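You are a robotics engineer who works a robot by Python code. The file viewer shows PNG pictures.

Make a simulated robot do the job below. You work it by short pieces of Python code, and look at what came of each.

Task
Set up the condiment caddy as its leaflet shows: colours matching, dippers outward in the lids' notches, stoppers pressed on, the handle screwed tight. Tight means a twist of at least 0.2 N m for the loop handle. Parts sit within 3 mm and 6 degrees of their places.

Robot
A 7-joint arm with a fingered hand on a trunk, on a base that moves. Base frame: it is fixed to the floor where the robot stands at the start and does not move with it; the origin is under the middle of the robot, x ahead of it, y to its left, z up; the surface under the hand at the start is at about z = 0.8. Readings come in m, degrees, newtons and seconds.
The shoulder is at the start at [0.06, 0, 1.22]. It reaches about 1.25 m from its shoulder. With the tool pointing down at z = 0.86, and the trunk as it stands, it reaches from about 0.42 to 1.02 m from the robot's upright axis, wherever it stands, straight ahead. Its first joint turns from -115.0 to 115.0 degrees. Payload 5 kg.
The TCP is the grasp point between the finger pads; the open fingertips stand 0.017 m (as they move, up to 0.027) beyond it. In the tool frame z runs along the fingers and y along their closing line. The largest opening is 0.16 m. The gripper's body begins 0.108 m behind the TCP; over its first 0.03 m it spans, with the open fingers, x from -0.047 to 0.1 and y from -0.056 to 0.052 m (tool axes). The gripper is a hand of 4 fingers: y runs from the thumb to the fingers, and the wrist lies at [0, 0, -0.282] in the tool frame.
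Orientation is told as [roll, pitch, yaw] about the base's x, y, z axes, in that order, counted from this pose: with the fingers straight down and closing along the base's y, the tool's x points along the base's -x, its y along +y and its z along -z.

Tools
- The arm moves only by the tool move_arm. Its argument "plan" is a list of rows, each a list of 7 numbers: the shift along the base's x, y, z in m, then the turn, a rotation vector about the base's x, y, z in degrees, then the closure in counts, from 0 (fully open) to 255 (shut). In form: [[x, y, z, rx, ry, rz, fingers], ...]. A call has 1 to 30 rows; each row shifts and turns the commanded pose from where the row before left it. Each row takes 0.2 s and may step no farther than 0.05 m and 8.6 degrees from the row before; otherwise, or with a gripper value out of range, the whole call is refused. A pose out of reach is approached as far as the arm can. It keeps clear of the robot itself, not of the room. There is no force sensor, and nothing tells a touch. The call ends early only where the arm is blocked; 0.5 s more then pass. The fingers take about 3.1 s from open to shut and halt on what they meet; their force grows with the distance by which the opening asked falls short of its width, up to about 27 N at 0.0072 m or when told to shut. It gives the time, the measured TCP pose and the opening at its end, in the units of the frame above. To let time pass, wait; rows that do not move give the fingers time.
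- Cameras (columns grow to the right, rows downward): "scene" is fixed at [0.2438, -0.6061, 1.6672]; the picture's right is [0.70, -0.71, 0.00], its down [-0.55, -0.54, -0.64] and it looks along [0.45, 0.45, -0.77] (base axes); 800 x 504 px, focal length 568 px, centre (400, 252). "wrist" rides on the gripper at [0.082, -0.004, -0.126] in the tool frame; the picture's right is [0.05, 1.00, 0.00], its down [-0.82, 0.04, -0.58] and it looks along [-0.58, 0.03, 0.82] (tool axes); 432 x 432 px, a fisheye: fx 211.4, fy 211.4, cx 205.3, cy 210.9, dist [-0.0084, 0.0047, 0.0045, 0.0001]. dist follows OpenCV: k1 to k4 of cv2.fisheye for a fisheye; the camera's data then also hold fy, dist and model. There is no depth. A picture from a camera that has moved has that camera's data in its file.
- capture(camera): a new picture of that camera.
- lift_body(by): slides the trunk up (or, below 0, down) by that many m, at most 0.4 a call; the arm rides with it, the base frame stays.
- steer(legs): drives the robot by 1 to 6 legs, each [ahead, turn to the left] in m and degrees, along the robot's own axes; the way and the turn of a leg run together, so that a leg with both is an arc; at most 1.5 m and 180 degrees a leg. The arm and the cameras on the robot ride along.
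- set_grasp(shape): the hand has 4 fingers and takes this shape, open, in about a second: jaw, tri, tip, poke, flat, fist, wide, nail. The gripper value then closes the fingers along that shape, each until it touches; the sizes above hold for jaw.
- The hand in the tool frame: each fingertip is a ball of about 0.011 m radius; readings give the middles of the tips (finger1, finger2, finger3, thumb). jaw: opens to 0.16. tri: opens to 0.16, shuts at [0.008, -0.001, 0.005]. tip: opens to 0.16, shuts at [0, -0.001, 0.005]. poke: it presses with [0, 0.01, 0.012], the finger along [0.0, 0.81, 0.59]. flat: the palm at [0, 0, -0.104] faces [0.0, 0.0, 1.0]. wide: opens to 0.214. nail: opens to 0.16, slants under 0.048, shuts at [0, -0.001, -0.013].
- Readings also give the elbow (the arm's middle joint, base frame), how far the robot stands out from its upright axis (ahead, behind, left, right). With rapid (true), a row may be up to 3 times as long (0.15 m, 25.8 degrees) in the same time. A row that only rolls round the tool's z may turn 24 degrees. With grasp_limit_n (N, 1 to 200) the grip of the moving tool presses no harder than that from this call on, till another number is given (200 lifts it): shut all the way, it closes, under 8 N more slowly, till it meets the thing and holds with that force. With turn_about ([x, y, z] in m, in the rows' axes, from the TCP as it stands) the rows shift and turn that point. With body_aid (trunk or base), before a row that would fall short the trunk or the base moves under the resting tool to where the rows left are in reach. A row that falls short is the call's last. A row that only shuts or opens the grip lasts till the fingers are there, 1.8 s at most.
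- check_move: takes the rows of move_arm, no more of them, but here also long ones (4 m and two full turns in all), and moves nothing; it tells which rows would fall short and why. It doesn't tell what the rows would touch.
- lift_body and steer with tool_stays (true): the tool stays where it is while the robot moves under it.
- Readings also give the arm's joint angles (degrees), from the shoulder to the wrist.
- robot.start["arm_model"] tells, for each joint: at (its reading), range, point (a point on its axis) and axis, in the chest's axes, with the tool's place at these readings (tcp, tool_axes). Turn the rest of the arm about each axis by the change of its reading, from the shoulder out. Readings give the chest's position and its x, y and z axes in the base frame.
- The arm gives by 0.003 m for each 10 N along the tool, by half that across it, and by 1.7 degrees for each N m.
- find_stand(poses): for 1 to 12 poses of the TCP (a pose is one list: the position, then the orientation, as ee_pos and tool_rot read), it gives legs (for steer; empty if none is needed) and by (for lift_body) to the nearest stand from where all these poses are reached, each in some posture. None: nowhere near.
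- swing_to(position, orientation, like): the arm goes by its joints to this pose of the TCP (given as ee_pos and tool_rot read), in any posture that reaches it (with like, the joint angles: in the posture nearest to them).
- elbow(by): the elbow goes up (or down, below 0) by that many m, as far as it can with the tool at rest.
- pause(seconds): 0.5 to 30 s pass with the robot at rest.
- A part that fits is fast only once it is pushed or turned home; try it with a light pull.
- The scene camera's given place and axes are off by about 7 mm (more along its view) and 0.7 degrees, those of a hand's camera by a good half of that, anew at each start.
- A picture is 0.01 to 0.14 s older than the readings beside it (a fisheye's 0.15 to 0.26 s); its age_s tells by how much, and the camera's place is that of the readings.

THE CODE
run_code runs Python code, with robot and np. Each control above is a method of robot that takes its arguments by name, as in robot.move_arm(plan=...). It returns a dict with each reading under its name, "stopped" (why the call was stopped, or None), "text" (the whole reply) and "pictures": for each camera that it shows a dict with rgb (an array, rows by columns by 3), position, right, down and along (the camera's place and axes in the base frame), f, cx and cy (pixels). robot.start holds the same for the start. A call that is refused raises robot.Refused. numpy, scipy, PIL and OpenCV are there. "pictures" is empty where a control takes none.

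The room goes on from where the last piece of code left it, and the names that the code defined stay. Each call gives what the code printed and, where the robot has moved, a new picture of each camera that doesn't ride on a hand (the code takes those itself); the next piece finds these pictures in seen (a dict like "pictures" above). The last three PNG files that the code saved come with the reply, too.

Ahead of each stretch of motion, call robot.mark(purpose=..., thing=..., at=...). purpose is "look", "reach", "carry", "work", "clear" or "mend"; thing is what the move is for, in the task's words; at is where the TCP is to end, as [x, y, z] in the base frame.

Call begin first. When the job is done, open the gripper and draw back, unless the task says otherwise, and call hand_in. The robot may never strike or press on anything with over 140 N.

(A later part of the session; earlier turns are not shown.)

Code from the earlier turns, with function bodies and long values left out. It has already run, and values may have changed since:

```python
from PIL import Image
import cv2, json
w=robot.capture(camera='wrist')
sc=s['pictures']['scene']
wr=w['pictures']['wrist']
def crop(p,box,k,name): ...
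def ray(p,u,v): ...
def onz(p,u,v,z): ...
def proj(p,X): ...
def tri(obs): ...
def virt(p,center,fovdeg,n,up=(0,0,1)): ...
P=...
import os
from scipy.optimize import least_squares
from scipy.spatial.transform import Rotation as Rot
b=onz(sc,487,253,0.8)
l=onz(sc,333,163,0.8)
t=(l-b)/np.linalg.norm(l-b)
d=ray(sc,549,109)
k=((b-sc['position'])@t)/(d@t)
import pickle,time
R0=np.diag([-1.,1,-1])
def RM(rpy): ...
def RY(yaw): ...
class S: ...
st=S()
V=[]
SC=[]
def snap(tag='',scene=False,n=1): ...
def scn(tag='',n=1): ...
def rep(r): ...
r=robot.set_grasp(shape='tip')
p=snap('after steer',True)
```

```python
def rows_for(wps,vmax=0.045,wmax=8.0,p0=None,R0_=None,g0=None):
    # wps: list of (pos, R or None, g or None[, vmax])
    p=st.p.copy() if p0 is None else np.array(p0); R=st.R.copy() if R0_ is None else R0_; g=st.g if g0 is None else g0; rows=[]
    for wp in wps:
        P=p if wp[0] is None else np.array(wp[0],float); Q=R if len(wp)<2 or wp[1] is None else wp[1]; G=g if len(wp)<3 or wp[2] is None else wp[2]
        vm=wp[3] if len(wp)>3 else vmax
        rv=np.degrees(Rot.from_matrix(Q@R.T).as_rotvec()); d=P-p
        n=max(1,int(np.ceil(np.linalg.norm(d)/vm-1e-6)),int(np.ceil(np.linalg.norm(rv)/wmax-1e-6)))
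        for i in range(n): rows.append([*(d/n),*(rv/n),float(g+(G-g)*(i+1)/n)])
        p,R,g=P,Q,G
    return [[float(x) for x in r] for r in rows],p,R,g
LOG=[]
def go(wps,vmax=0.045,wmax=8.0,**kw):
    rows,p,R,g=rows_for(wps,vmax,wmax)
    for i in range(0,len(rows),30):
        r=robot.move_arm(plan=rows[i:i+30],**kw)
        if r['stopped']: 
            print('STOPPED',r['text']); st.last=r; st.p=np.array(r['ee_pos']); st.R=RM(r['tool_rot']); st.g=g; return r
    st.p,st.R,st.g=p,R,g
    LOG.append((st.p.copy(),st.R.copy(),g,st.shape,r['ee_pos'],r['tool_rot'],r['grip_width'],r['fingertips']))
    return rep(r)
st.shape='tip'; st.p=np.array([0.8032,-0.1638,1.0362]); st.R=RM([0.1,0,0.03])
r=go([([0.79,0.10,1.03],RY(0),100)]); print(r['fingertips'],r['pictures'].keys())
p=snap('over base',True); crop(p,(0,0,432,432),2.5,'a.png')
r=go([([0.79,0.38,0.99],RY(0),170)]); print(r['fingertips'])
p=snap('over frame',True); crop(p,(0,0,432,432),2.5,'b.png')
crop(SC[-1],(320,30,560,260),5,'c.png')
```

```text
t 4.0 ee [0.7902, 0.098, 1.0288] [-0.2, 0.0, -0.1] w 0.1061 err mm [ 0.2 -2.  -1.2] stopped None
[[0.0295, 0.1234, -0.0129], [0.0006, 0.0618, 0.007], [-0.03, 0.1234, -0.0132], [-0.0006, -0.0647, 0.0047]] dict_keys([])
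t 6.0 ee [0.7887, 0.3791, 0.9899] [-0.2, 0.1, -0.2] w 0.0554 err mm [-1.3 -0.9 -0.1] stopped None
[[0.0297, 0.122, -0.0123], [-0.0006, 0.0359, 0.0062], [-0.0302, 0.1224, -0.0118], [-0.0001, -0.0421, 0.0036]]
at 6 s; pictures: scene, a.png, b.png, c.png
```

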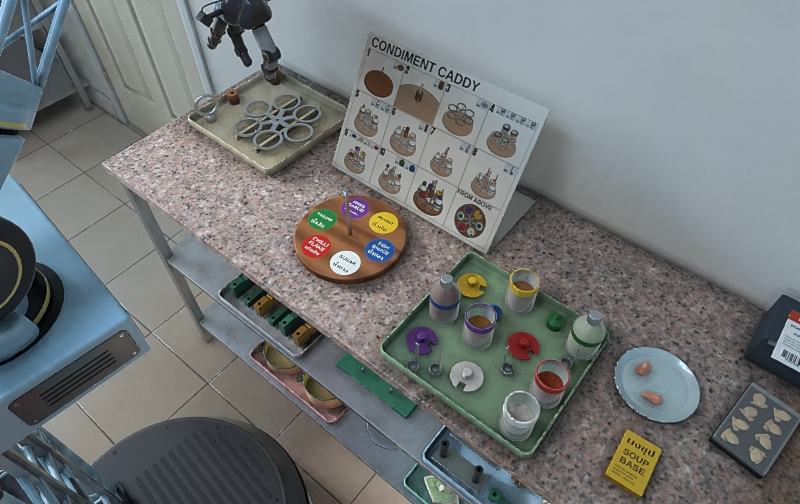

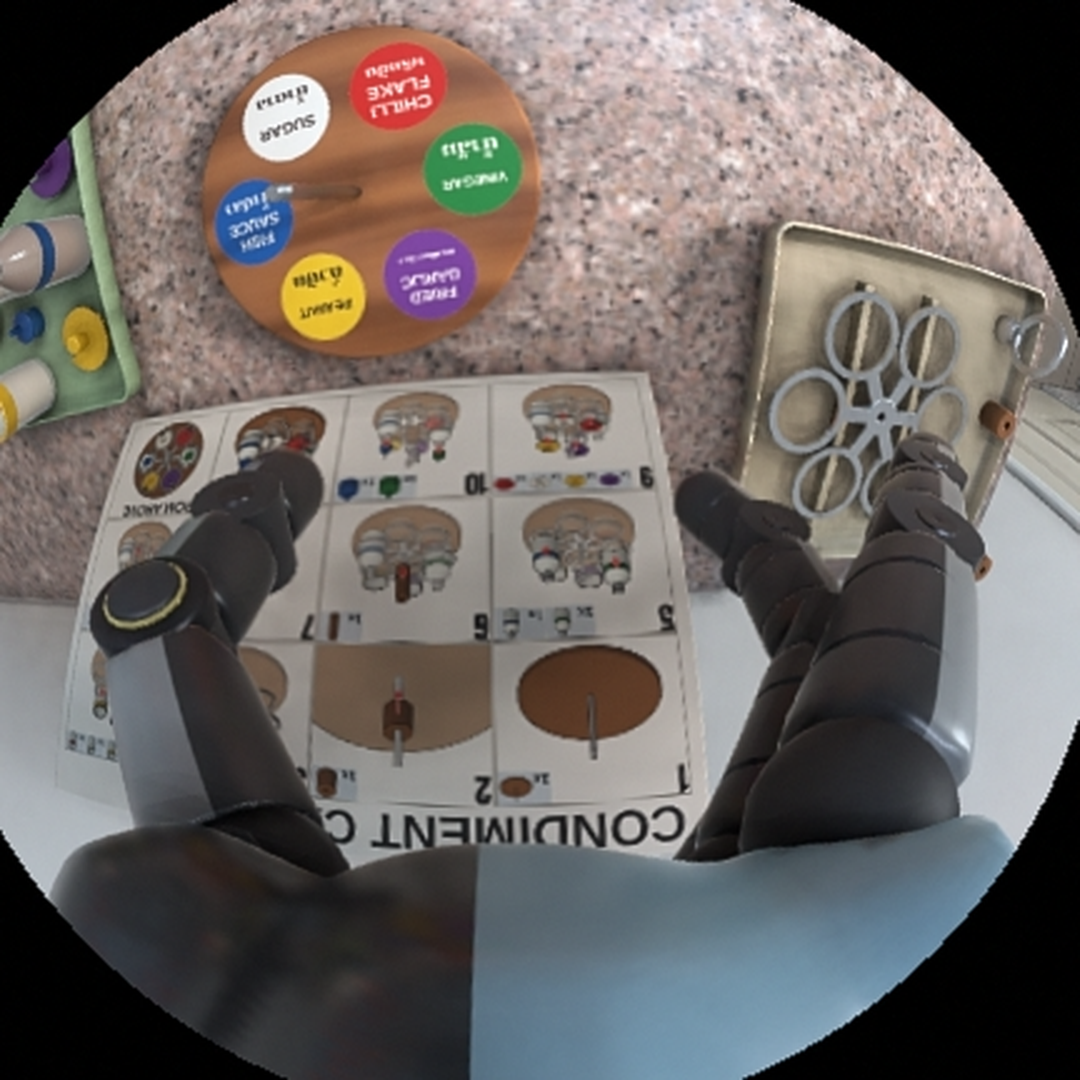

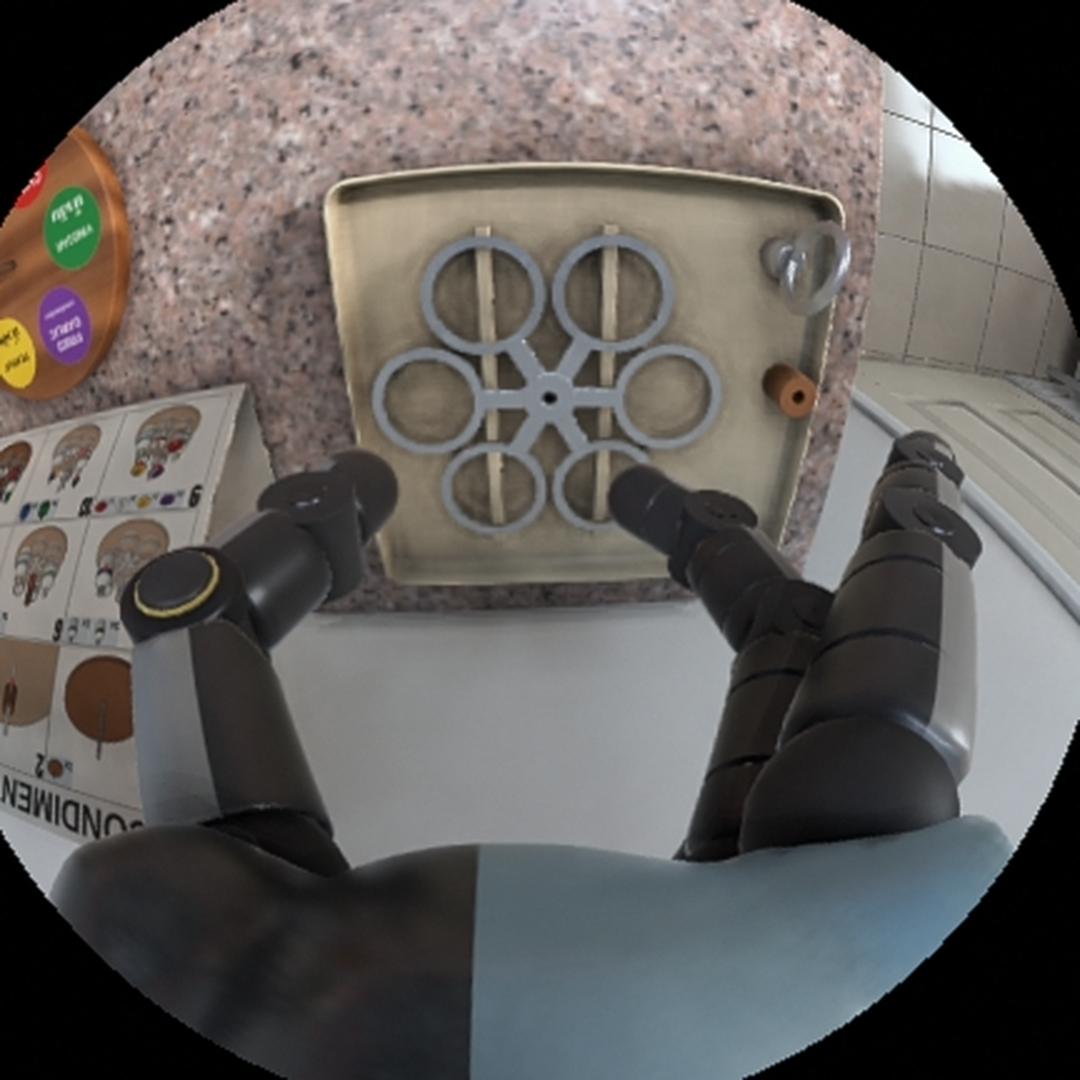

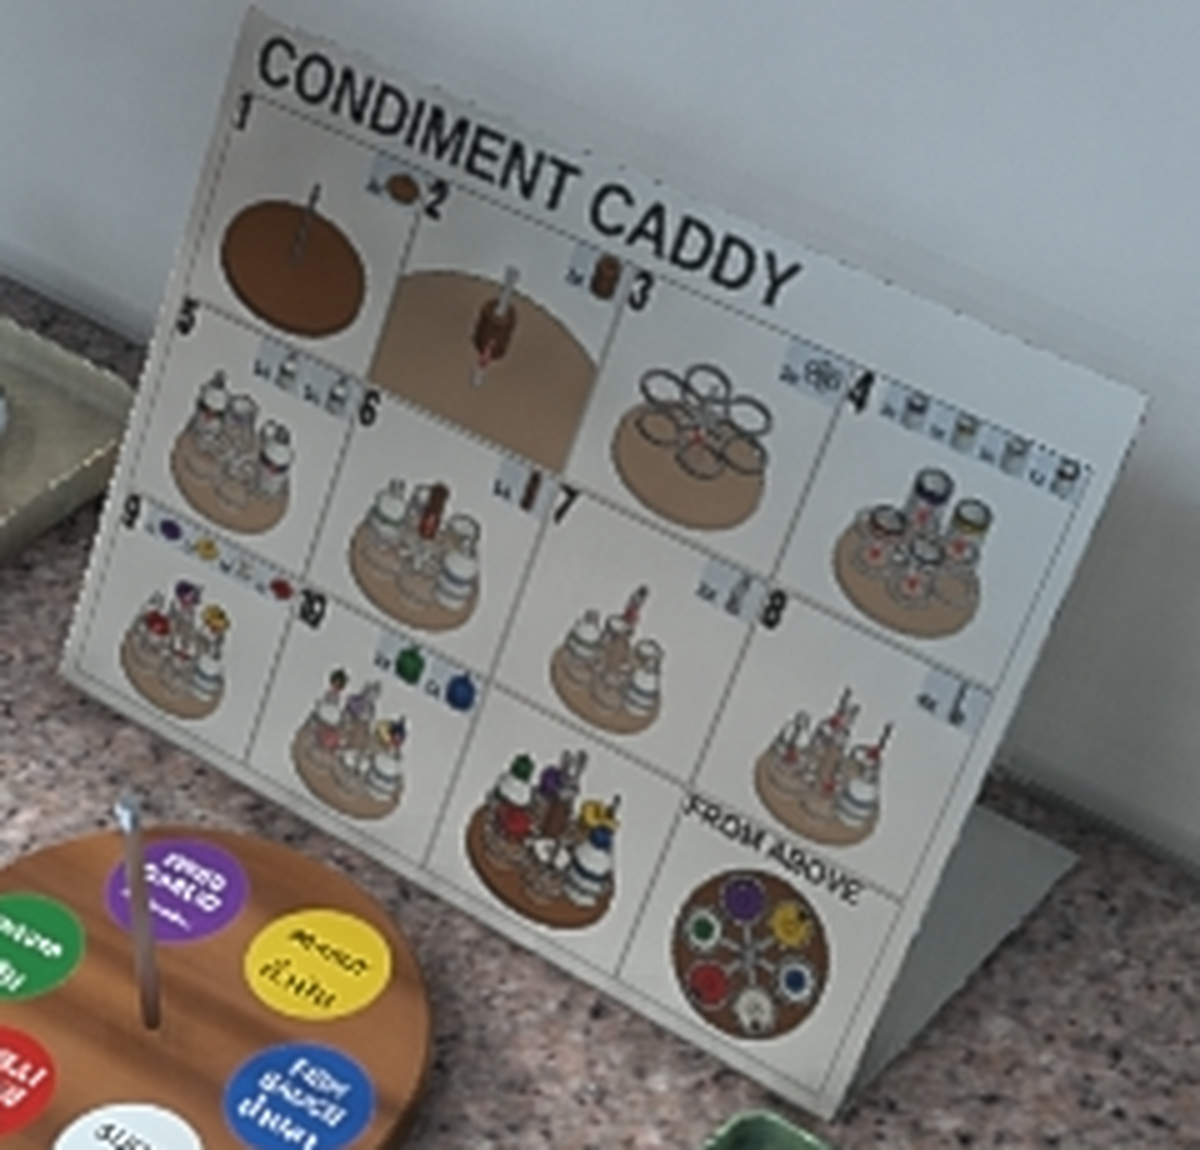

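```python
def camR(p): return np.stack([p['right'],p['down'],p['along']],1)
def orth(M):
    U,_,Vt=np.linalg.svd(M); return U@Vt
for p in V:
    print(p['tag'],p['Rm'].T@(p['raw']['position']-p['ee']),p['cR'].T@(p['raw']['position']-p['cp']),np.degrees(Rot.from_matrix(orth(p['Rm'].T@camR(p['raw']))).as_rotvec()))
HEt0=np.array([0.082,-0.004,-0.126]); HER0=orth(np.mean([p['Rm'].T@camR(p['raw']) for p in V],0))
def ortho(p,x0,x1,y0,y1,z,res,interp=cv2.INTER_CUBIC):
    # image: rows = -x (top is far), cols = -y (left is +y)
    xs=np.arange(x1,x0,-res); ys=np.arange(y1,y0,-res); X=np.stack([*np.meshgrid(xs,ys,indexing='ij'),np.full((len(xs),len(ys)),z)],-1)
    m=proj(p,X).astype(np.float32); return cv2.remap(p['rgb'],m[...,0],m[...,1],interp),m,X
o=[ortho(q,0.45,1.0,-0.65,0.65,0.8,0.001)[0] for q in (SC[-1],V[0],V[2],V[3])]
Image.fromarray(np.vstack(o[:2])).save('a.png');Image.fromarray(np.vstack(o[2:])).save('b.png')
```

```text
start [ 0.082  -0.0054 -0.1243] [ 0.082  -0.0058 -0.1243] [-28.1247 -26.7343  84.1305]
after steer [ 0.0816 -0.0052 -0.1226] [ 0.0827 -0.0057 -0.1238] [-28.1198 -26.8059  84.2065]
over base [ 0.081  -0.0052 -0.1243] [ 0.0808 -0.0066 -0.1231] [-28.3345 -26.729   84.0528]
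over frame [ 0.0802 -0.005  -0.1246] [ 0.0813 -0.0052 -0.1247] [-28.1996 -26.6895  84.0554]
at 6 s; pictures: a.png, b.png
```

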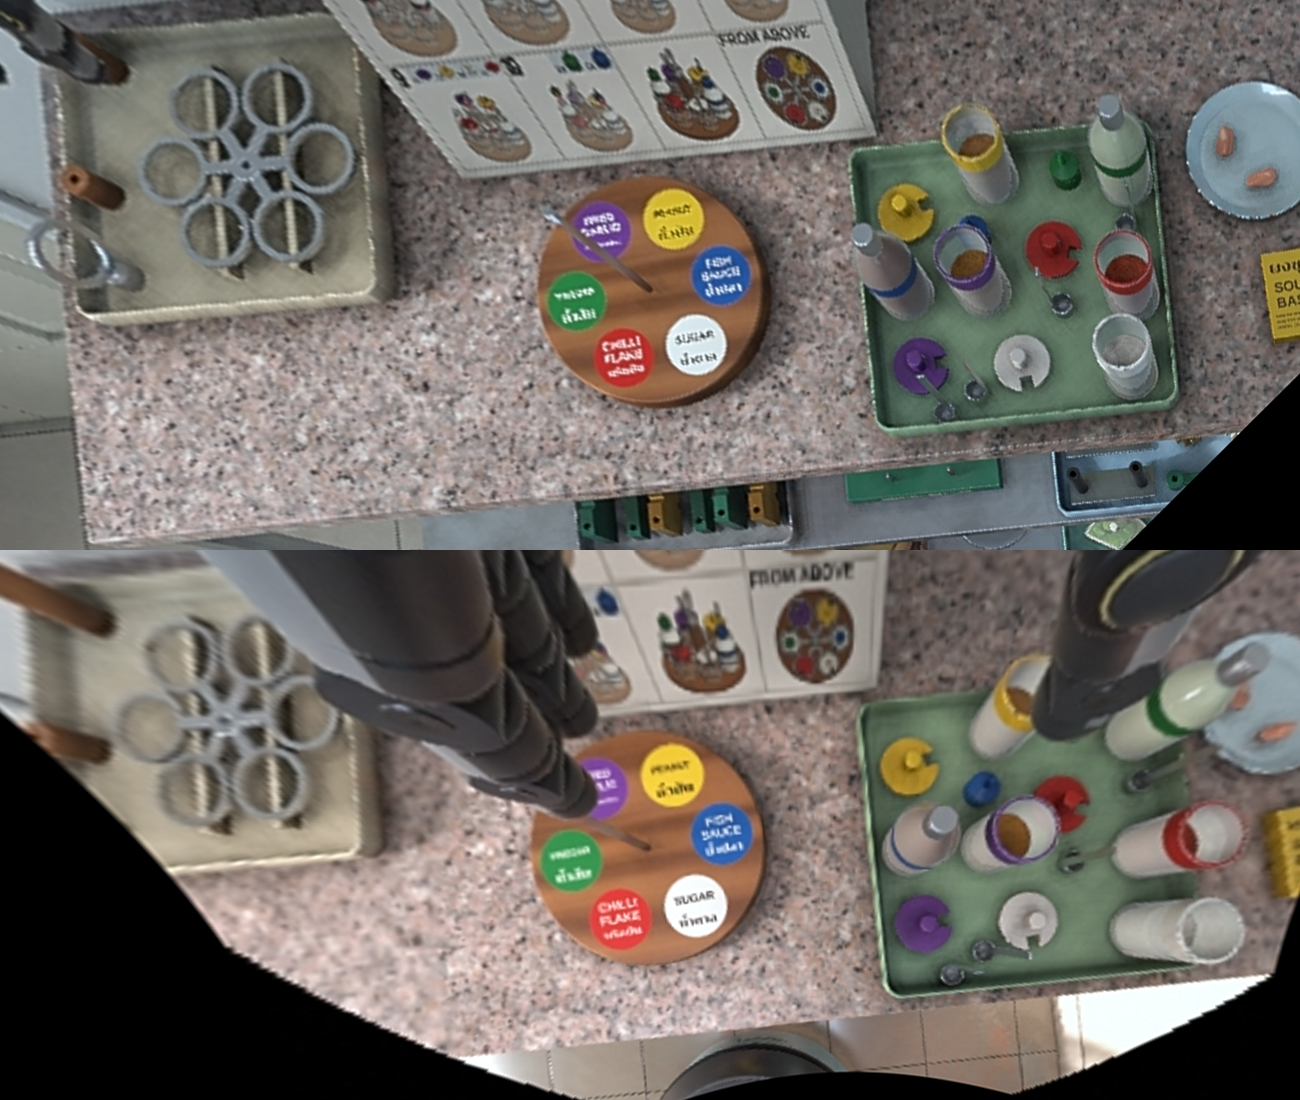

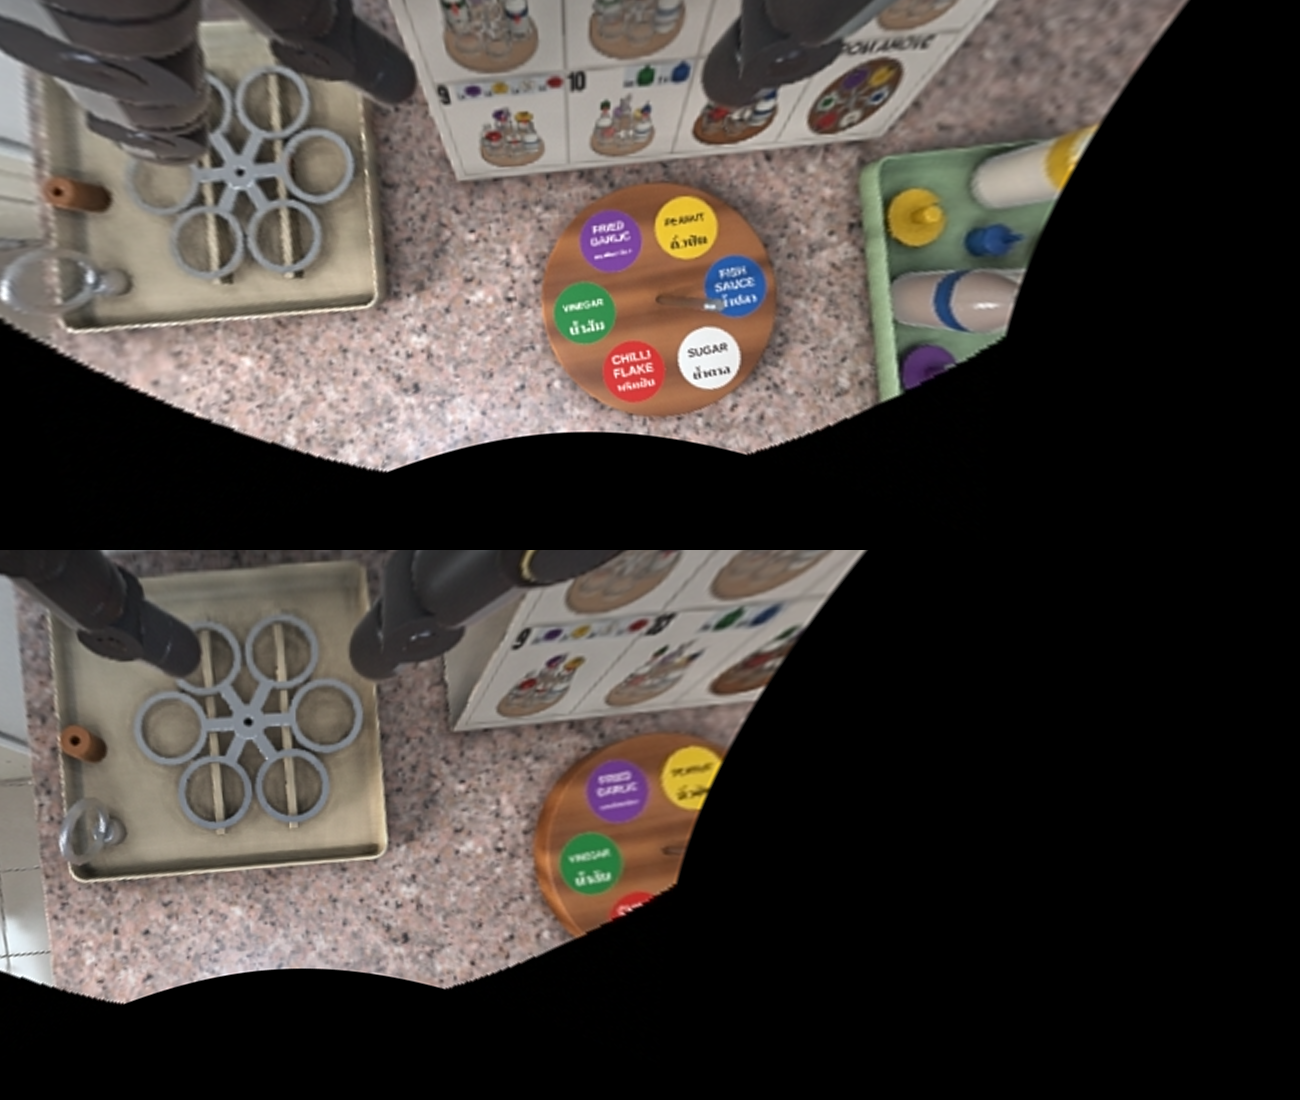

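```python
from scipy import ndimage as ndi
from scipy.sparse import lil_matrix
CAL=S(); CAL.t=np.array([0.0815,-0.005,-0.1245]); CAL.R=HER0.copy(); CAL.z=0.8
HEn=CAL.t.copy()
def camdirs(p,uv):
    uv=np.atleast_2d(np.asarray(uv,float)); x=(uv[:,0]-p['cx'])/p['f']; y=(uv[:,1]-p['cy'])/p.get('fy',p['f'])
    if p.get('model')=='fisheye':
        td=np.hypot(x,y); t=td.copy(); k=p['dist']
        for _ in range(12): t=td/(1+k[0]*t**2+k[1]*t**4+k[2]*t**6+k[3]*t**8)
        s=np.sin(t)/np.maximum(td,1e-9); return np.stack([x*s,y*s,np.cos(t)],1)
    d=np.stack([x,y,np.ones_like(x)],1); return d/np.linalg.norm(d,axis=1,keepdims=True)
def setpose(p,t,R): p['position']=np.array(t); p['right'],p['down'],p['along']=R[:,0].copy(),R[:,1].copy(),R[:,2].copy()
GX=(0.46,1.06,-0.80,0.62); RES=0.001
xs=np.arange(GX[1],GX[0],-RES); ys=np.arange(GX[3],GX[2],-RES); XX,YY=np.meshgrid(xs,ys,indexing='ij')
def polym(pts):
    m=np.zeros(XX.shape,np.uint8); cv2.fillPoly(m,[np.array([[(GX[3]-y)/RES,(GX[1]-x)/RES] for x,y in pts],np.int32)],1); return m>0
TM=polym([(0.468,0.55),(0.585,-0.79),(1.06,-0.79),(1.02,-0.25),(0.98,0.25),(0.97,0.60)])
TM&=~polym([(0.665,0.585),(0.692,0.255),(0.99,0.275),(0.99,0.61)])
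TM&=~polym([(0.818,0.20),(0.858,-0.235),(1.06,-0.235),(1.06,0.215)])
TM&=~polym([(0.555,-0.228),(0.85,-0.195),(0.885,-0.52),(0.59,-0.545)])
TM&=~polym([(0.64,-0.6),(0.76,-0.6),(0.77,-0.53),(0.93,-0.53),(1.06,-0.6),(1.06,-0.8),(0.64,-0.8)])
TM&=np.hypot(XX-0.703,YY+0.006)>0.122
def getortho(p):
    X=np.stack([XX,YY,np.full(XX.shape,CAL.z)],-1)[::4,::4]
    # coarse map then upsample
    m=proj(p,X).astype(np.float32)
    jj,ii=np.meshgrid(np.arange(XX.shape[1],dtype=np.float32)/4,np.arange(XX.shape[0],dtype=np.float32)/4)
    M=np.stack([ndi.map_coordinates(m[...,k],[ii,jj],order=1,mode='nearest') for k in (0,1)],-1)
    g=cv2.cvtColor(p['rgb'],cv2.COLOR_RGB2GRAY).astype(np.float32); g=np.log(g+10)
    o=cv2.remap(g,M[...,0],M[...,1],cv2.INTER_CUBIC)
    o=cv2.GaussianBlur(o,(0,0),1.2)-cv2.GaussianBlur(o,(0,0),5)
    H,W=g.shape; ok=(M[...,0]>3)&(M[...,0]<W-4)&(M[...,1]>3)&(M[...,1]<H-4)&TM
    if p.get('model')=='fisheye':
        ok&=(np.hypot(M[...,0]-p['cx'],M[...,1]-p['cy'])<222)&(M[...,1]<325)
        D=np.sqrt((XX-p['position'][0])**2+(YY-p['position'][1])**2); ok&=D<1.7*(p['position'][2]-0.8)
    ok=cv2.erode(ok.astype(np.uint8),np.ones((27,27),np.uint8))>0
    return o,ok
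def match(p,q,op=None,oq=None,sr=10,h=16,step=16,thr=0.72):
    a,ma=op or getortho(p); b,mb=oq or getortho(q); ok=ma&mb; out=[]
    m=h+sr+1
    for i in range(m,a.shape[0]-m,step):
        for j in np.nonzero(ok[i,m:a.shape[1]-m:step])[0]*step+m:
            T=a[i-h:i+h+1,j-h:j+h+1]
            if T.std()<0.02: continue
            c=cv2.matchTemplate(b[i-h-sr:i+h+sr+1,j-h-sr:j+h+sr+1],T,cv2.TM_CCOEFF_NORMED)
            k,l=np.unravel_index(c.argmax(),c.shape)
            if c[k,l]<thr or k in(0,2*sr) or l in(0,2*sr): continue
            g=np.array([c[k+1,l]-c[k-1,l],c[k,l+1]-c[k,l-1]])/2; xy=(c[k+1,l+1]+c[k-1,l-1]-c[k+1,l-1]-c[k-1,l+1])/4
            Hs=np.array([[c[k+1,l]+c[k-1,l]-2*c[k,l],xy],[xy,c[k,l+1]+c[k,l-1]-2*c[k,l]]])
            if np.linalg.eigvalsh(Hs)[1]>-0.02: continue
            d=-np.linalg.solve(Hs,g)
            out.append([xs[i],ys[j],xs[i]-(k-sr+d[0])*RES,ys[j]-(l-sr+d[1])*RES])
    if len(out)<4: return None
    out=np.array(out); z=np.full((len(out),1),CAL.z)
    return proj(p,np.hstack([out[:,:2],z])),proj(q,np.hstack([out[:,2:],z]))
SCN=dict(SC[-1]); SCN['raw']={k:np.array(sc[k]) for k in('position','right','down','along')}; SCN['tag']='scene'
def rv(R): return Rot.from_matrix(R).as_rotvec()
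def ex(v): return Rot.from_rotvec(v).as_matrix()
def tcp_meas(p):
    # fuse the arm reading with the camera-pose reading
    Rc=orth(camR(p['raw']))@HER0.T; R=orth(Rc+p['Rm']); return (p['ee']+p['raw']['position']-R@HEn)/2,R
EXTRA=[]
def BA(views,pairs,verbose=True):
    n=len(views); T0=[(v['position'].copy(),orth(camR(v))) for v in views]
    pd=[(i,j,camdirs(views[i],a),b) for (i,j),(a,b) in pairs.items()]
    tm=[tcp_meas(v) if v.get('model') else None for v in views]; t0,Rh0,z0=CAL.t.copy(),CAL.R.copy(),CAL.z
    def unpack(x):
        Rs=Rot.from_rotvec(x[:6*n].reshape(n,6)[:,3:]).as_matrix()
        return [(T0[i][0]+x[6*i:6*i+3],Rs[i]@T0[i][1]) for i in range(n)],t0+x[6*n:6*n+3],ex(x[6*n+3:6*n+6])@Rh0,z0+x[-1]
    def res(x,parts=False):
        T,ht,hR,z=unpack(x); out=[]
        for i,j,d,b in pd:
            D=d@T[i][1].T; X=T[i][0]+D*((z-T[i][0][2])/D[:,2])[:,None]; q=dict(views[j]); setpose(q,*T[j]); e=(proj(q,X)-b)/0.35
            r2=(e**2).sum(1,keepdims=True)+1e-9; out.append((e*np.sqrt(np.log1p(r2)/r2)).ravel())
        for i,v in enumerate(views):
            if tm[i] is None: out.append(np.r_[(T[i][0]-v['raw']['position'])/0.007,rv(T[i][1]@orth(camR(v['raw'])).T)/np.radians(0.7)])
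            else:
                R=T[i][1]@hR.T; t=T[i][0]-R@ht; out.append(np.r_[(t-tm[i][0])/0.0006,rv(R@tm[i][1].T)/np.radians(0.08)])
        out.append(np.r_[(ht-HEn)/0.003,rv(hR@HER0.T)/np.radians(0.4),(z-0.8)/0.005,*[f(ht,hR) for f in EXTRA]])
        return out if parts else np.concatenate(out)
    x0=np.zeros(6*n+7); pr=res(x0,True); J=lil_matrix((sum(map(len,pr)),len(x0)),dtype=int); k=0
    for m,r_ in enumerate(pr):
        sl=slice(k,k+len(r_)); k+=len(r_)
        if m<len(pd):
            for i in pd[m][:2]: J[sl,6*i:6*i+6]=1
            J[sl,-1]=1
        elif m<len(pd)+n: i=m-len(pd); J[sl,6*i:6*i+6]=1; J[sl,6*n:6*n+6]=1
        else: J[sl,6*n:]=1
    from scipy.optimize._numdiff import approx_derivative,group_columns
    J=J.tocsr(); grp=group_columns(J); x=x0; lam=1e-6; c=(res(x)**2).sum()
    for it in range(40):
        Jm=approx_derivative(res,x,method='2-point',abs_step=1e-7,sparsity=(J,grp)); H=(Jm.T@Jm).toarray(); g=Jm.T@res(x)
        while lam<1e3:
            dx=-np.linalg.solve(H+lam*np.diag(np.diag(H)),g); c2=(res(x+dx)**2).sum()
            if c2<c: break
            lam*=10
        else: break
        x=x+dx; lam/=10; dc=c-c2; c=c2
        if dc<0.02: break
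    T,CAL.t,CAL.R,CAL.z=unpack(x)
    for v,t in zip(views,T): setpose(v,*t)
    pr=res(x,True)
    if verbose:
        print('it',it,'HE',CAL.t,np.degrees(rv(CAL.R@HER0.T)),'z',CAL.z,'sd',np.sqrt(np.diag(np.linalg.inv(H)))[6*n:]*1e3)
        print('pairs',[(i,j,len(b),round(float(np.median(np.abs(r_)))*.35,2)) for (i,j,d,b),r_ in zip(pd,pr)][:40])
        for v,r_ in zip(views,pr[len(pd):]): print(v['tag'],r_.round(1))
def allpairs(views,sr,maxn=80):
    O=[getortho(v) for v in views]; pairs={}
    for i in range(len(views)):
        for j in range(i+1,len(views)):
            m=match(views[i],views[j],O[i],O[j],sr=sr)
            if m is not None and len(m[0])>=8:
                k=np.linspace(0,len(m[0])-1,min(maxn,len(m[0]))).astype(int); pairs[i,j]=(m[0][k],m[1][k])
    return pairs
t=time.time(); views=[SCN]+V
BA(views,allpairs(views,14)); BA(views,allpairs(views,4,200)); print(time.time()-t)
```

```text
it 13 HE [ 0.0802 -0.0039 -0.1238] [-0.0489  0.2454  0.0607] z 0.7942138243894673 sd [2.7652 2.7626 2.4195 0.8398 0.9341 1.5227 2.4642]
pairs [(0, 1, 80, 0.03), (0, 2, 80, 0.02), (0, 3, 80, 0.03), (1, 2, 80, 0.03), (1, 3, 80, 0.05), (1, 4, 75, 0.05), (2, 3, 80, 0.03), (2, 4, 69, 0.04), (3, 4, 80, 0.03)]
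scene [-1.  -0.9  2.3  0.2  0.6 -0. ]
start [-1.  -0.6 -0.3  0.4 -0.1 -0.6]
after steer [ 1.4 -1.7 -1.1  0.6 -0.1 -0.2]
over base [-0.5  5.6  0.3 -0.1 -0.  -0.2]
over frame [ 0.3 -3.3  1.  -1.   0.4  1. ]
it 1 HE [ 0.0801 -0.0038 -0.124 ] [-0.0598  0.2483  0.0571] z 0.7941745759070531 sd [2.7632 2.7619 2.418  0.7575 0.8191 1.49   2.458 ]
pairs [(0, 1, 200, 0.03), (0, 2, 200, 0.03), (0, 3, 200, 0.03), (0, 4, 175, 0.03), (1, 2, 185, 0.03), (1, 3, 200, 0.04), (1, 4, 86, 0.05), (2, 3, 167, 0.02), (2, 4, 75, 0.03), (3, 4, 146, 0.02)]
scene [-1.  -0.9  2.3  0.2  0.6 -0. ]
start [-1.1 -0.6 -0.3  0.1 -0.1 -0.7]
after steer [ 1.4 -1.8 -1.1  0.5 -0.1 -0.1]
over base [-0.5  6.   0.2 -0.5  0.  -0.2]
over frame [ 0.3 -3.5  1.2 -0.1  0.4  1. ]
15.916117668151855
at 6 s; pictures: none, as the robot has not moved
```

```python
p=snap('over frame2',n=3); print(p['raw']['position'],V[3]['raw']['position'],p['age_s'],V[3]['age_s'])
d=np.abs(p['rgb'].astype(float)-V[3]['rgb']); print(d.mean())
a=cv2.cvtColor(p['rgb'],cv2.COLOR_RGB2GRAY).astype(np.float32); b=cv2.cvtColor(V[3]['rgb'],cv2.COLOR_RGB2GRAY).astype(np.float32)
print(cv2.phaseCorrelate(a[5:60,130:300].copy(),b[5:60,130:300].copy()))
for v in V: print(v['tag'],v['position'],v['raw']['position'],v['cp']+v['cR']@HEn)
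o=[ortho(q,0.55,0.9,-0.25,0.65,CAL.z,0.0007)[0] for q in (SCN,V[1],V[2],V[3])]
Image.fromarray(np.vstack([(o[0]//2+o[2]//2),(o[2]//2+o[3]//2)])).save('a.png')
```

```text
[0.7087 0.3748 1.1147] [0.7087 0.3748 1.1147] 0.252 0.252
5.644770590420667
((0.004369001267050976, 0.01424433243116141), 1.0036752498591388)
start [ 0.6241 -0.1677  1.1597] [ 0.6231 -0.1689  1.1603] [ 0.6236 -0.1681  1.1605]
after steer [ 0.7232 -0.1692  1.1595] [ 0.7209 -0.1694  1.1597] [ 0.7221 -0.1687  1.1604]
over base [0.71   0.0984 1.1528] [0.7092 0.0934 1.1531] [0.7085 0.095  1.1545]
over frame [0.7097 0.3738 1.1149] [0.7087 0.3748 1.1147] [0.7085 0.375  1.1145]
over frame2 [0.7087 0.3748 1.1147] [0.7087 0.3748 1.1147] [0.7085 0.375  1.1145]
at 6 s; pictures: a.png
```

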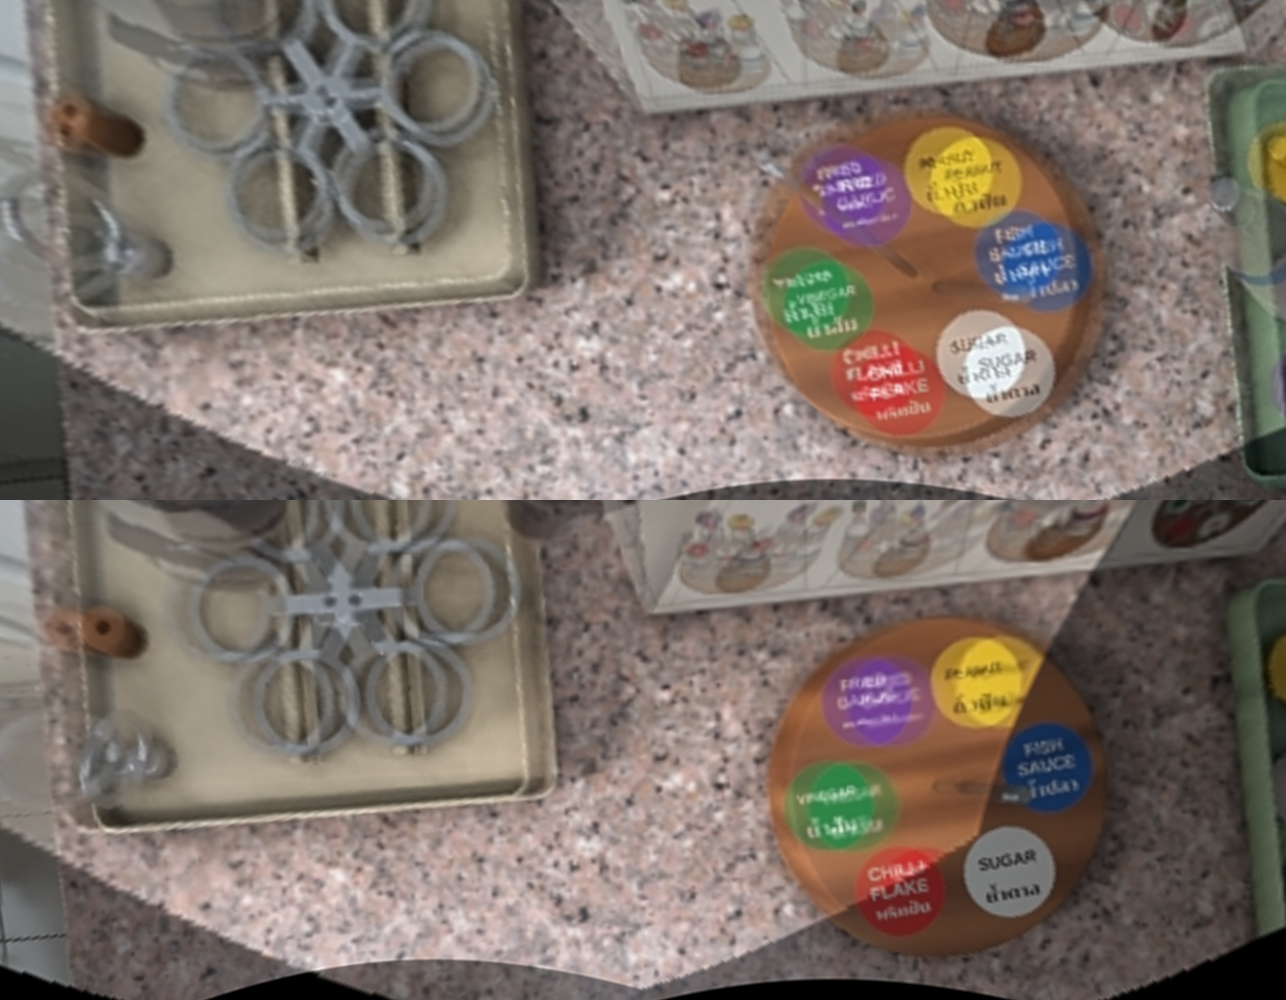

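```python
V.pop()
from PIL import ImageDraw
def circ(c,r,n=60,a0=0,a1=360,R=None):
    a=np.radians(np.linspace(a0,a1,n,endpoint=(a1-a0)<360)); P=np.stack([r*np.cos(a),r*np.sin(a),0*a],1); T=np.stack([-np.sin(a),np.cos(a),0*a],1)
    if R is not None: P=P@R.T; T=T@R.T
    return np.hstack([P+np.asarray(c),T])
def seg(a,b,n=12):
    a=np.asarray(a,float);b=np.asarray(b,float); t=np.linspace(0,1,n)[:,None]; return np.hstack([a+(b-a)*t,np.tile((b-a)/np.linalg.norm(b-a),(n,1))])
def sides(p,c,r,z0,z1,n=10,which=(1,-1)):
    d=np.array([c[0],c[1]])-p['position'][:2]; D=np.linalg.norm(d); u=d/D; v=np.array([-u[1],u[0]]); s=min(r/D,0.99); out=[]
    for k in which:
        q=np.array(c[:2])+r*(-s*u+k*np.sqrt(1-s*s)*v); out.append(seg([*q,z0],[*q,z1],n))
    return np.vstack(out)
def facing(p,c): return np.degrees(np.arctan2(p['position'][1]-c[1],p['position'][0]-c[0]))
def fimg(p):
    if '_f' not in p:
        im=np.sqrt(p['rgb'].astype(np.float32)+8)*16
        p['_f']=[ndi.spline_filter(ndi.gaussian_filter(im[...,k],0.5),3) for k in range(3)]
    return p['_f']
def pn(p,C):
    a=proj(p,C[:,:3]); t=proj(p,C[:,:3]+1e-4*C[:,3:6])-a; t/=np.linalg.norm(t,axis=1,keepdims=True)+1e-12; return a,np.stack([t[:,1],-t[:,0]],1)
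def edges(p,a,nr,sr,minG=6):
    s=np.arange(-sr-0.5,sr+0.51,0.125); P=a[:,None]+s[None,:,None]*nr[:,None]
    I=np.stack([ndi.map_coordinates(f,[P[...,1],P[...,0]],order=3,prefilter=False,mode='nearest') for f in fimg(p)],-1)
    G=np.linalg.norm(I[:,8:]-I[:,:-8],axis=-1); s=s[4:-4]
    pk=np.zeros_like(G,bool); pk[:,1:-1]=(G[:,1:-1]>=G[:,2:])&(G[:,1:-1]>=G[:,:-2])
    W=np.where(pk,G*np.exp(-0.5*(s/sr)**2),0); k=W.argmax(1); g=G[np.arange(len(k)),k]; ok=(W.max(1)>0)&(g>minG)
    H,Wd=p['rgb'].shape[:2]; ok&=(a[:,0]>2)&(a[:,0]<Wd-3)&(a[:,1]>2)&(a[:,1]<H-3)
    if p.get('model'): ok&=np.hypot(a[:,0]-p['cx'],a[:,1]-p['cy'])<232
    return a+s[k][:,None]*nr,ok
def fit(model,x0,views,srs=(3,2,1.5,1),prior=None,minG=6,verbose=True):
    x=np.array(x0,float); x00=x.copy()
    for sr in srs:
        E=[]
        for p in views:
            a,nr=pn(p,model(x,p)); e,ok=edges(p,a,nr,sr,minG); E.append((e,nr,ok))
        def res(x):
            r=[((proj(p,model(x,p)[:,:3])-e)*nr).sum(1)[ok] for p,(e,nr,ok) in zip(views,E)]
            if prior is not None: r.append((x-x00)/np.array(prior)*0.3)
            return np.concatenate(r)
        o=least_squares(res,x,loss='cauchy',f_scale=max(0.25,sr/5),x_scale='jac'); x=o.x
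    if verbose: print('fit',x,'n',[f'{k.sum()}/{len(k)}' for _,_,k in E],'med',np.median(np.abs(o.fun)).round(2))
    return x
def show(items,name='a.png',size=560,cols=None,pad=10):
    # items: (view, curves[, centre3d, half px])
    tiles=[]
    for it in items:
        p,C=it[:2]; a=proj(p,np.asarray(C)[:,:3])
        if len(it)>2: c=proj(p,it[2]); h=it[3]
        else: c=(a.min(0)+a.max(0))/2; h=(a.max(0)-a.min(0)).max()/2+pad
        k=size/(2*h); M=np.array([[k,0,size/2-k*c[0]],[0,k,size/2-k*c[1]]])
        src=(255*(p['rgb']/255.)**0.75).astype(np.uint8)
        im=cv2.warpAffine(src,M,(size,size),flags=cv2.INTER_CUBIC)
        for q in a@M[:,:2].T+M[:,2]:
            if np.isfinite(q).all() and abs(q).max()<5000: cv2.circle(im,(int(round(q[0]*8)),int(round(q[1]*8))),10,(0,255,255),-1,cv2.LINE_AA,3)
        tiles.append(im)
    cols=cols or min(len(tiles),2 if len(tiles)<=4 else 3)
    while len(tiles)%cols: tiles.append(np.zeros_like(tiles[0]))
    Image.fromarray(np.vstack([np.hstack(tiles[i:i+cols]) for i in range(0,len(tiles),cols)])).save(name)
def toolview(p):
    q=dict(p); setpose(q,CAL.t,CAL.R); return q
def limb(p,c,r,ctr,half=70,n=24):
    d=np.asarray(c)-p['position']; D=np.linalg.norm(d); u=d/D; e1=ctr-(ctr@u)*u; e1=e1/np.linalg.norm(e1); R=np.stack([e1,np.cross(u,e1),u],1)
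    return circ(c-u*r*r/D,r*np.sqrt(1-(r/D)**2),n,-half,half,R)
TV=[toolview(p) for p in V]
def tipm(x,p):
    t=p['tips'].copy(); t[[1,3],0]=0
    return np.vstack([limb(p,t[1]+x[:3],x[3],np.array([0,-0.8,0.7]),75),limb(p,t[3]+x[:3],x[4],np.array([0,0.8,0.7]),75)])
x=fit(tipm,[0,0,0,0.011,0.011],TV[1:],srs=(6,4,2,1.5))
show([(p,tipm(x,p)[k*24:k*24+24]) for p in TV[1:] for k in (0,1)],size=420,pad=15)
```

```text
fit [ 0.0025 -0.0043 -0.0035  0.0095  0.0133] n ['34/48', '48/48', '37/48'] med 0.4
at 6 s; pictures: a.png
```

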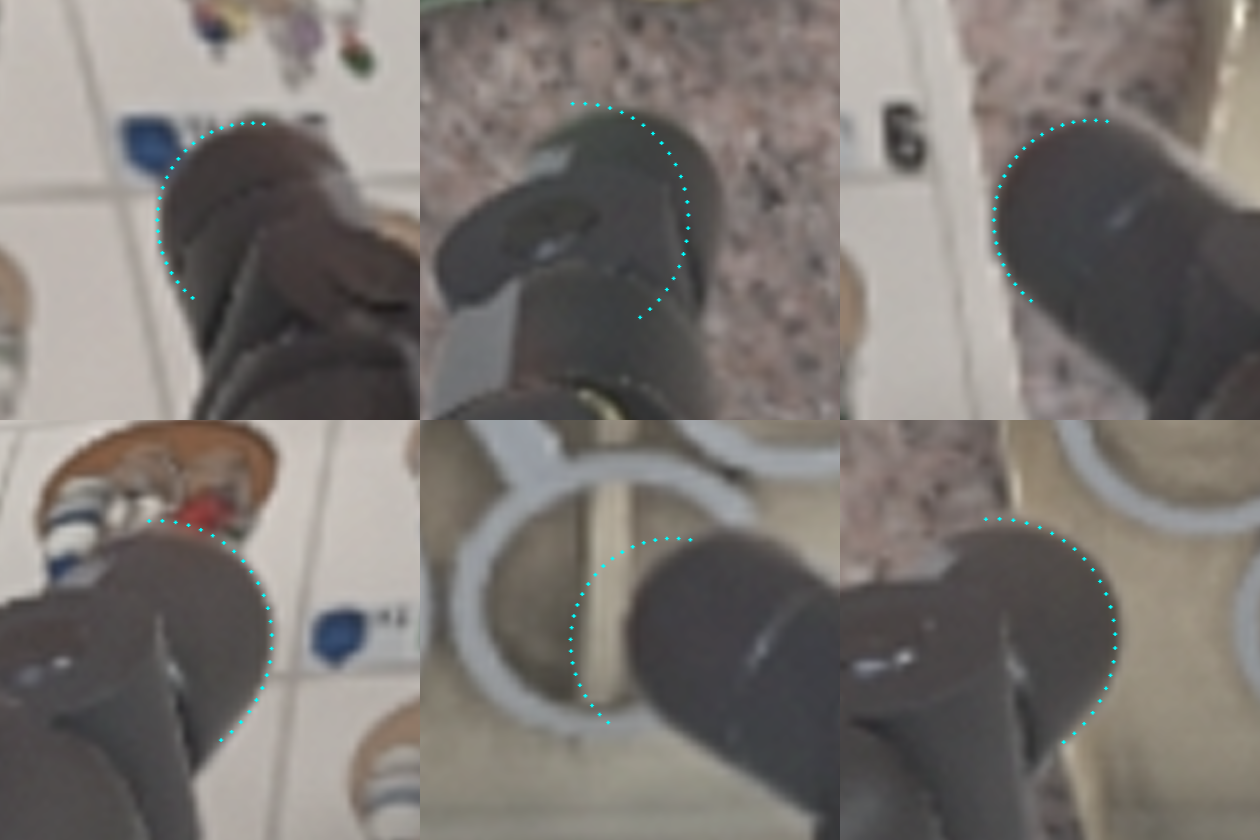

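```python
print(robot.check_move(plan=[[0,0,0,0,0,0,170]])['text'])
p=snap('over frame2'); V.pop(); TV2=[toolview(q) for q in V[1:]+[p]]
its=[]
for q in TV2:
    for k,sg,r0 in((1,-1,0.0098),(3,1,0.0115)):
        t=q['tips'][k].copy(); t[0]=0
        m=lambda x,p_: limb(p_,np.array([x[0],x[1],t[2]]),x[2],np.array([0,0.8*sg,0.7]),75)
        print(q['tag'],t,end=' '); x=fit(m,[0,t[1],r0],[q],srs=(5,3,2,1.5),prior=[1,1,0.002]); its.append((q,m(x,q)))
show(its,size=320,cols=4,pad=15)
```

```text
every row is in reach
fingertips at the last pose, as now bent (base frame): [[0.76, 0.502, 1.002], [0.79, 0.416, 0.984], [0.82, 0.502, 1.002], [0.79, 0.339, 0.986]]
after steer [0.     0.0896 0.0075] fit [-0.0012  0.0909  0.0118] n ['23/24'] med 0.23
after steer [ 0.     -0.0934  0.0038] fit [ 0.0013 -0.0933  0.0119] n ['23/24'] med 0.09
over base [0.     0.0618 0.007 ] fit [0.0004 0.059  0.0098] n ['24/24'] med 0.11
over base [ 0.     -0.0647  0.0047] fit [ 0.0007 -0.071   0.0138] n ['24/24'] med 0.19
over frame [0.     0.0359 0.0062] fit [0.0011 0.0376 0.0097] n ['24/24'] med 0.1
over frame [ 0.     -0.0421  0.0036] fit [ 0.0015 -0.0451  0.0119] n ['24/24'] med 0.1
over frame2 [0.     0.0359 0.0062] fit [0.0011 0.0377 0.0098] n ['24/24'] med 0.14
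over frame2 [ 0.     -0.0421  0.0036] fit [ 0.0015 -0.0449  0.0117] n ['24/24'] med 0.09
at 6 s; pictures: scene, a.png
```

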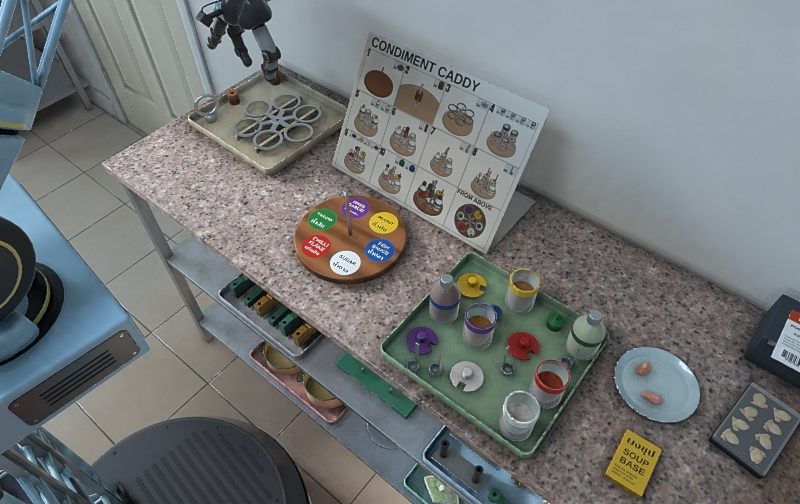

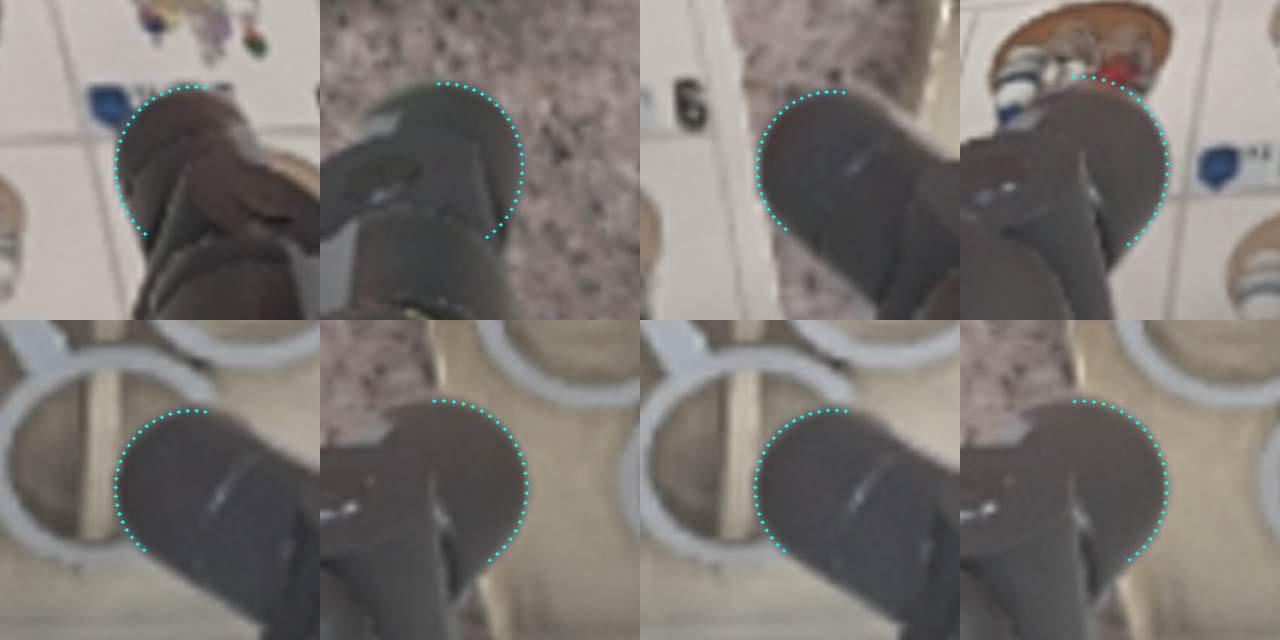

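```python
import inspect
_tm=tcp_meas
def BA(views,pairs,verbose=True):
    n=len(views); T0=[(v['position'].copy(),orth(camR(v))) for v in views]
    pd=[(i,j,camdirs(views[i],a),b) for (i,j),(a,b) in pairs.items()]
    tm=[tcp_meas(v) if v.get('model') else None for v in views]; t0,Rh0,z0=CAL.t.copy(),CAL.R.copy(),CAL.z
    def unpack(x):
        Rs=Rot.from_rotvec(x[:6*n].reshape(n,6)[:,3:]).as_matrix()
        return [(T0[i][0]+x[6*i:6*i+3],Rs[i]@T0[i][1]) for i in range(n)],t0+x[6*n:6*n+3],ex(x[6*n+3:6*n+6])@Rh0,z0+x[-1]
    def res(x,parts=False):
        T,ht,hR,z=unpack(x); out=[]
        for i,j,d,b in pd:
            D=d@T[i][1].T; X=T[i][0]+D*((z-T[i][0][2])/D[:,2])[:,None]; q=dict(views[j]); setpose(q,*T[j]); e=(proj(q,X)-b)/0.2
            r2=(e**2).sum(1,keepdims=True)+1e-9; out.append((e*np.sqrt(np.log1p(r2)/r2)).ravel())
        for i,v in enumerate(views):
            if tm[i] is None: out.append(np.r_[(T[i][0]-v['raw']['position'])/0.007,rv(T[i][1]@orth(camR(v['raw'])).T)/np.radians(0.7)])
            else:
                R=T[i][1]@hR.T; t=T[i][0]-R@ht; out.append(np.r_[(t-tm[i][0])/0.0006,rv(R@tm[i][1].T)/np.radians(0.08)]/v.get('sig',1))
        out.append(np.r_[(ht-HEn)/0.003,rv(hR@HER0.T)/np.radians(0.4),(z-0.8)/0.005,*[f(ht,hR) for f in EXTRA]])
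        return out if parts else np.concatenate(out)
    x0=np.zeros(6*n+7); pr=res(x0,True); J=lil_matrix((sum(map(len,pr)),len(x0)),dtype=int); k=0
    for m,r_ in enumerate(pr):
        sl=slice(k,k+len(r_)); k+=len(r_)
        if m<len(pd):
            for i in pd[m][:2]: J[sl,6*i:6*i+6]=1
            J[sl,-1]=1
        elif m<len(pd)+n: i=m-len(pd); J[sl,6*i:6*i+6]=1; J[sl,6*n:6*n+6]=1
        else: J[sl,6*n:]=1
    from scipy.optimize._numdiff import approx_derivative,group_columns
    J=J.tocsr(); grp=group_columns(J); x=x0; lam=1e-7; c=(res(x)**2).sum()
    for it in range(30):
        Jm=approx_derivative(res,x,method='2-point',abs_step=1e-7,sparsity=(J,grp)); H=(Jm.T@Jm).toarray(); g=Jm.T@res(x)
        while lam<1e3:
            dx=-np.linalg.solve(H+lam*np.diag(np.diag(H)),g); c2=(res(x+dx)**2).sum()
            if c2<c: break
            lam*=10
        else: break
        x=x+dx; lam/=10; dc=c-c2; c=c2
        if dc<0.02: break
    T,CAL.t,CAL.R,CAL.z=unpack(x)
    for v,t in zip(views,T): setpose(v,*t)
    pr=res(x,True)
    if verbose:
        print('it',it,'HE',CAL.t,np.degrees(rv(CAL.R@HER0.T)),'z',round(CAL.z,4),'sd',np.sqrt(np.diag(np.linalg.inv(H)))[6*n:].round(4)*1e3,'extra',pr[-1][7:].round(1))
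        print('pairs',len(pd),'worst med px',max(round(float(np.median(np.abs(r_)))*.2,2) for r_ in pr[:len(pd)]))
        for v,r_ in zip(views,pr[len(pd):]): print(' ',v['tag'],(r_*v.get('sig',1)*([.6]*3+[.08]*3)).round(2))
V[2]['sig']=5; V[3]['sig']=4
views=[SCN]+V; PAIRS=allpairs(views,4,120); BA(views,PAIRS)
names=['yellow','purple','green','red','white','blue']
def basem(x,p):
    return np.vstack([circ([x[0]+x[3]*np.cos(np.radians(x[4]+60*k)),x[1]+x[3]*np.sin(np.radians(x[4]+60*k)),x[2]],x[5],24) for k in range(6)])
xb=fit(basem,[0.703,-0.004,0.815,0.073,-24,0.028],[SCN,V[1],V[2]],srs=(6,4,2,1.5,1))
def framem(x,p):
    return np.vstack([circ([x[0]+x[3]*np.cos(np.radians(x[4]+60*k)),x[1]+x[3]*np.sin(np.radians(x[4]+60*k)),x[2]],r,24) for k in range(6) for r in x[5:7]])
print(tri([(V[3],549/2.5-.3,397/2.5-.3),(V[2],882/2.5-.3,416/2.5-.3)]))
print('spacer top',tri([(V[3],798/2.5-.3,397/2.5-.3),(V[2],1005/2.5-.3,425/2.5-.3),(SCN,180+366/7-.43,40+371/7-.43)]))
print('rod top',tri([(V[1],882/2.5-.3,224/2.5-.3),(V[2],272/2.5-.3,191/2.5-.3),(SCN,285+540/9-.44,175+140/9-.44)]))
show([(p,basem(xb,p)) for p in (SCN,V[1],V[2])])
```

```text
it 2 HE [ 0.0802 -0.0039 -0.1239] [-0.0847  0.2271  0.006 ] z 0.7967 sd [2.8 2.8 2.4 1.  1.  3.2 2.7] extra []
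pairs 10 worst med px 0.04
  scene [-0.34 -0.29  1.13  0.02  0.04  0.01]
  start [-0.42  0.42  0.17 -0.01 -0.   -0.03]
  after steer [ 0.55 -0.18 -0.3   0.02  0.01  0.02]
  over base [-0.79  2.99  0.38 -0.1   0.05  0.01]
  over frame [-0.83 -4.93  1.43  0.03  0.04  0.1 ]
fit [  0.6999  -0.001    0.8153   0.0734 -20.208    0.0295] n ['140/144', '138/144', '134/144'] med 0.27
(array([0.8192, 0.3969, 0.8196]), [array([-0. , -0.1]), array([-0.,  0.])])
spacer top (array([0.7999, 0.555 , 0.8269]), [array([-0.1, -0. ]), array([0.1, 0.2]), array([-0.1,  0.2])])
rod top (array([ 0.699 , -0.0004,  0.9391]), [array([-0.6, -0.4]), array([ 0.2, -0.1]), array([-0. , -0.4])])
at 6 s; pictures: a.png
```

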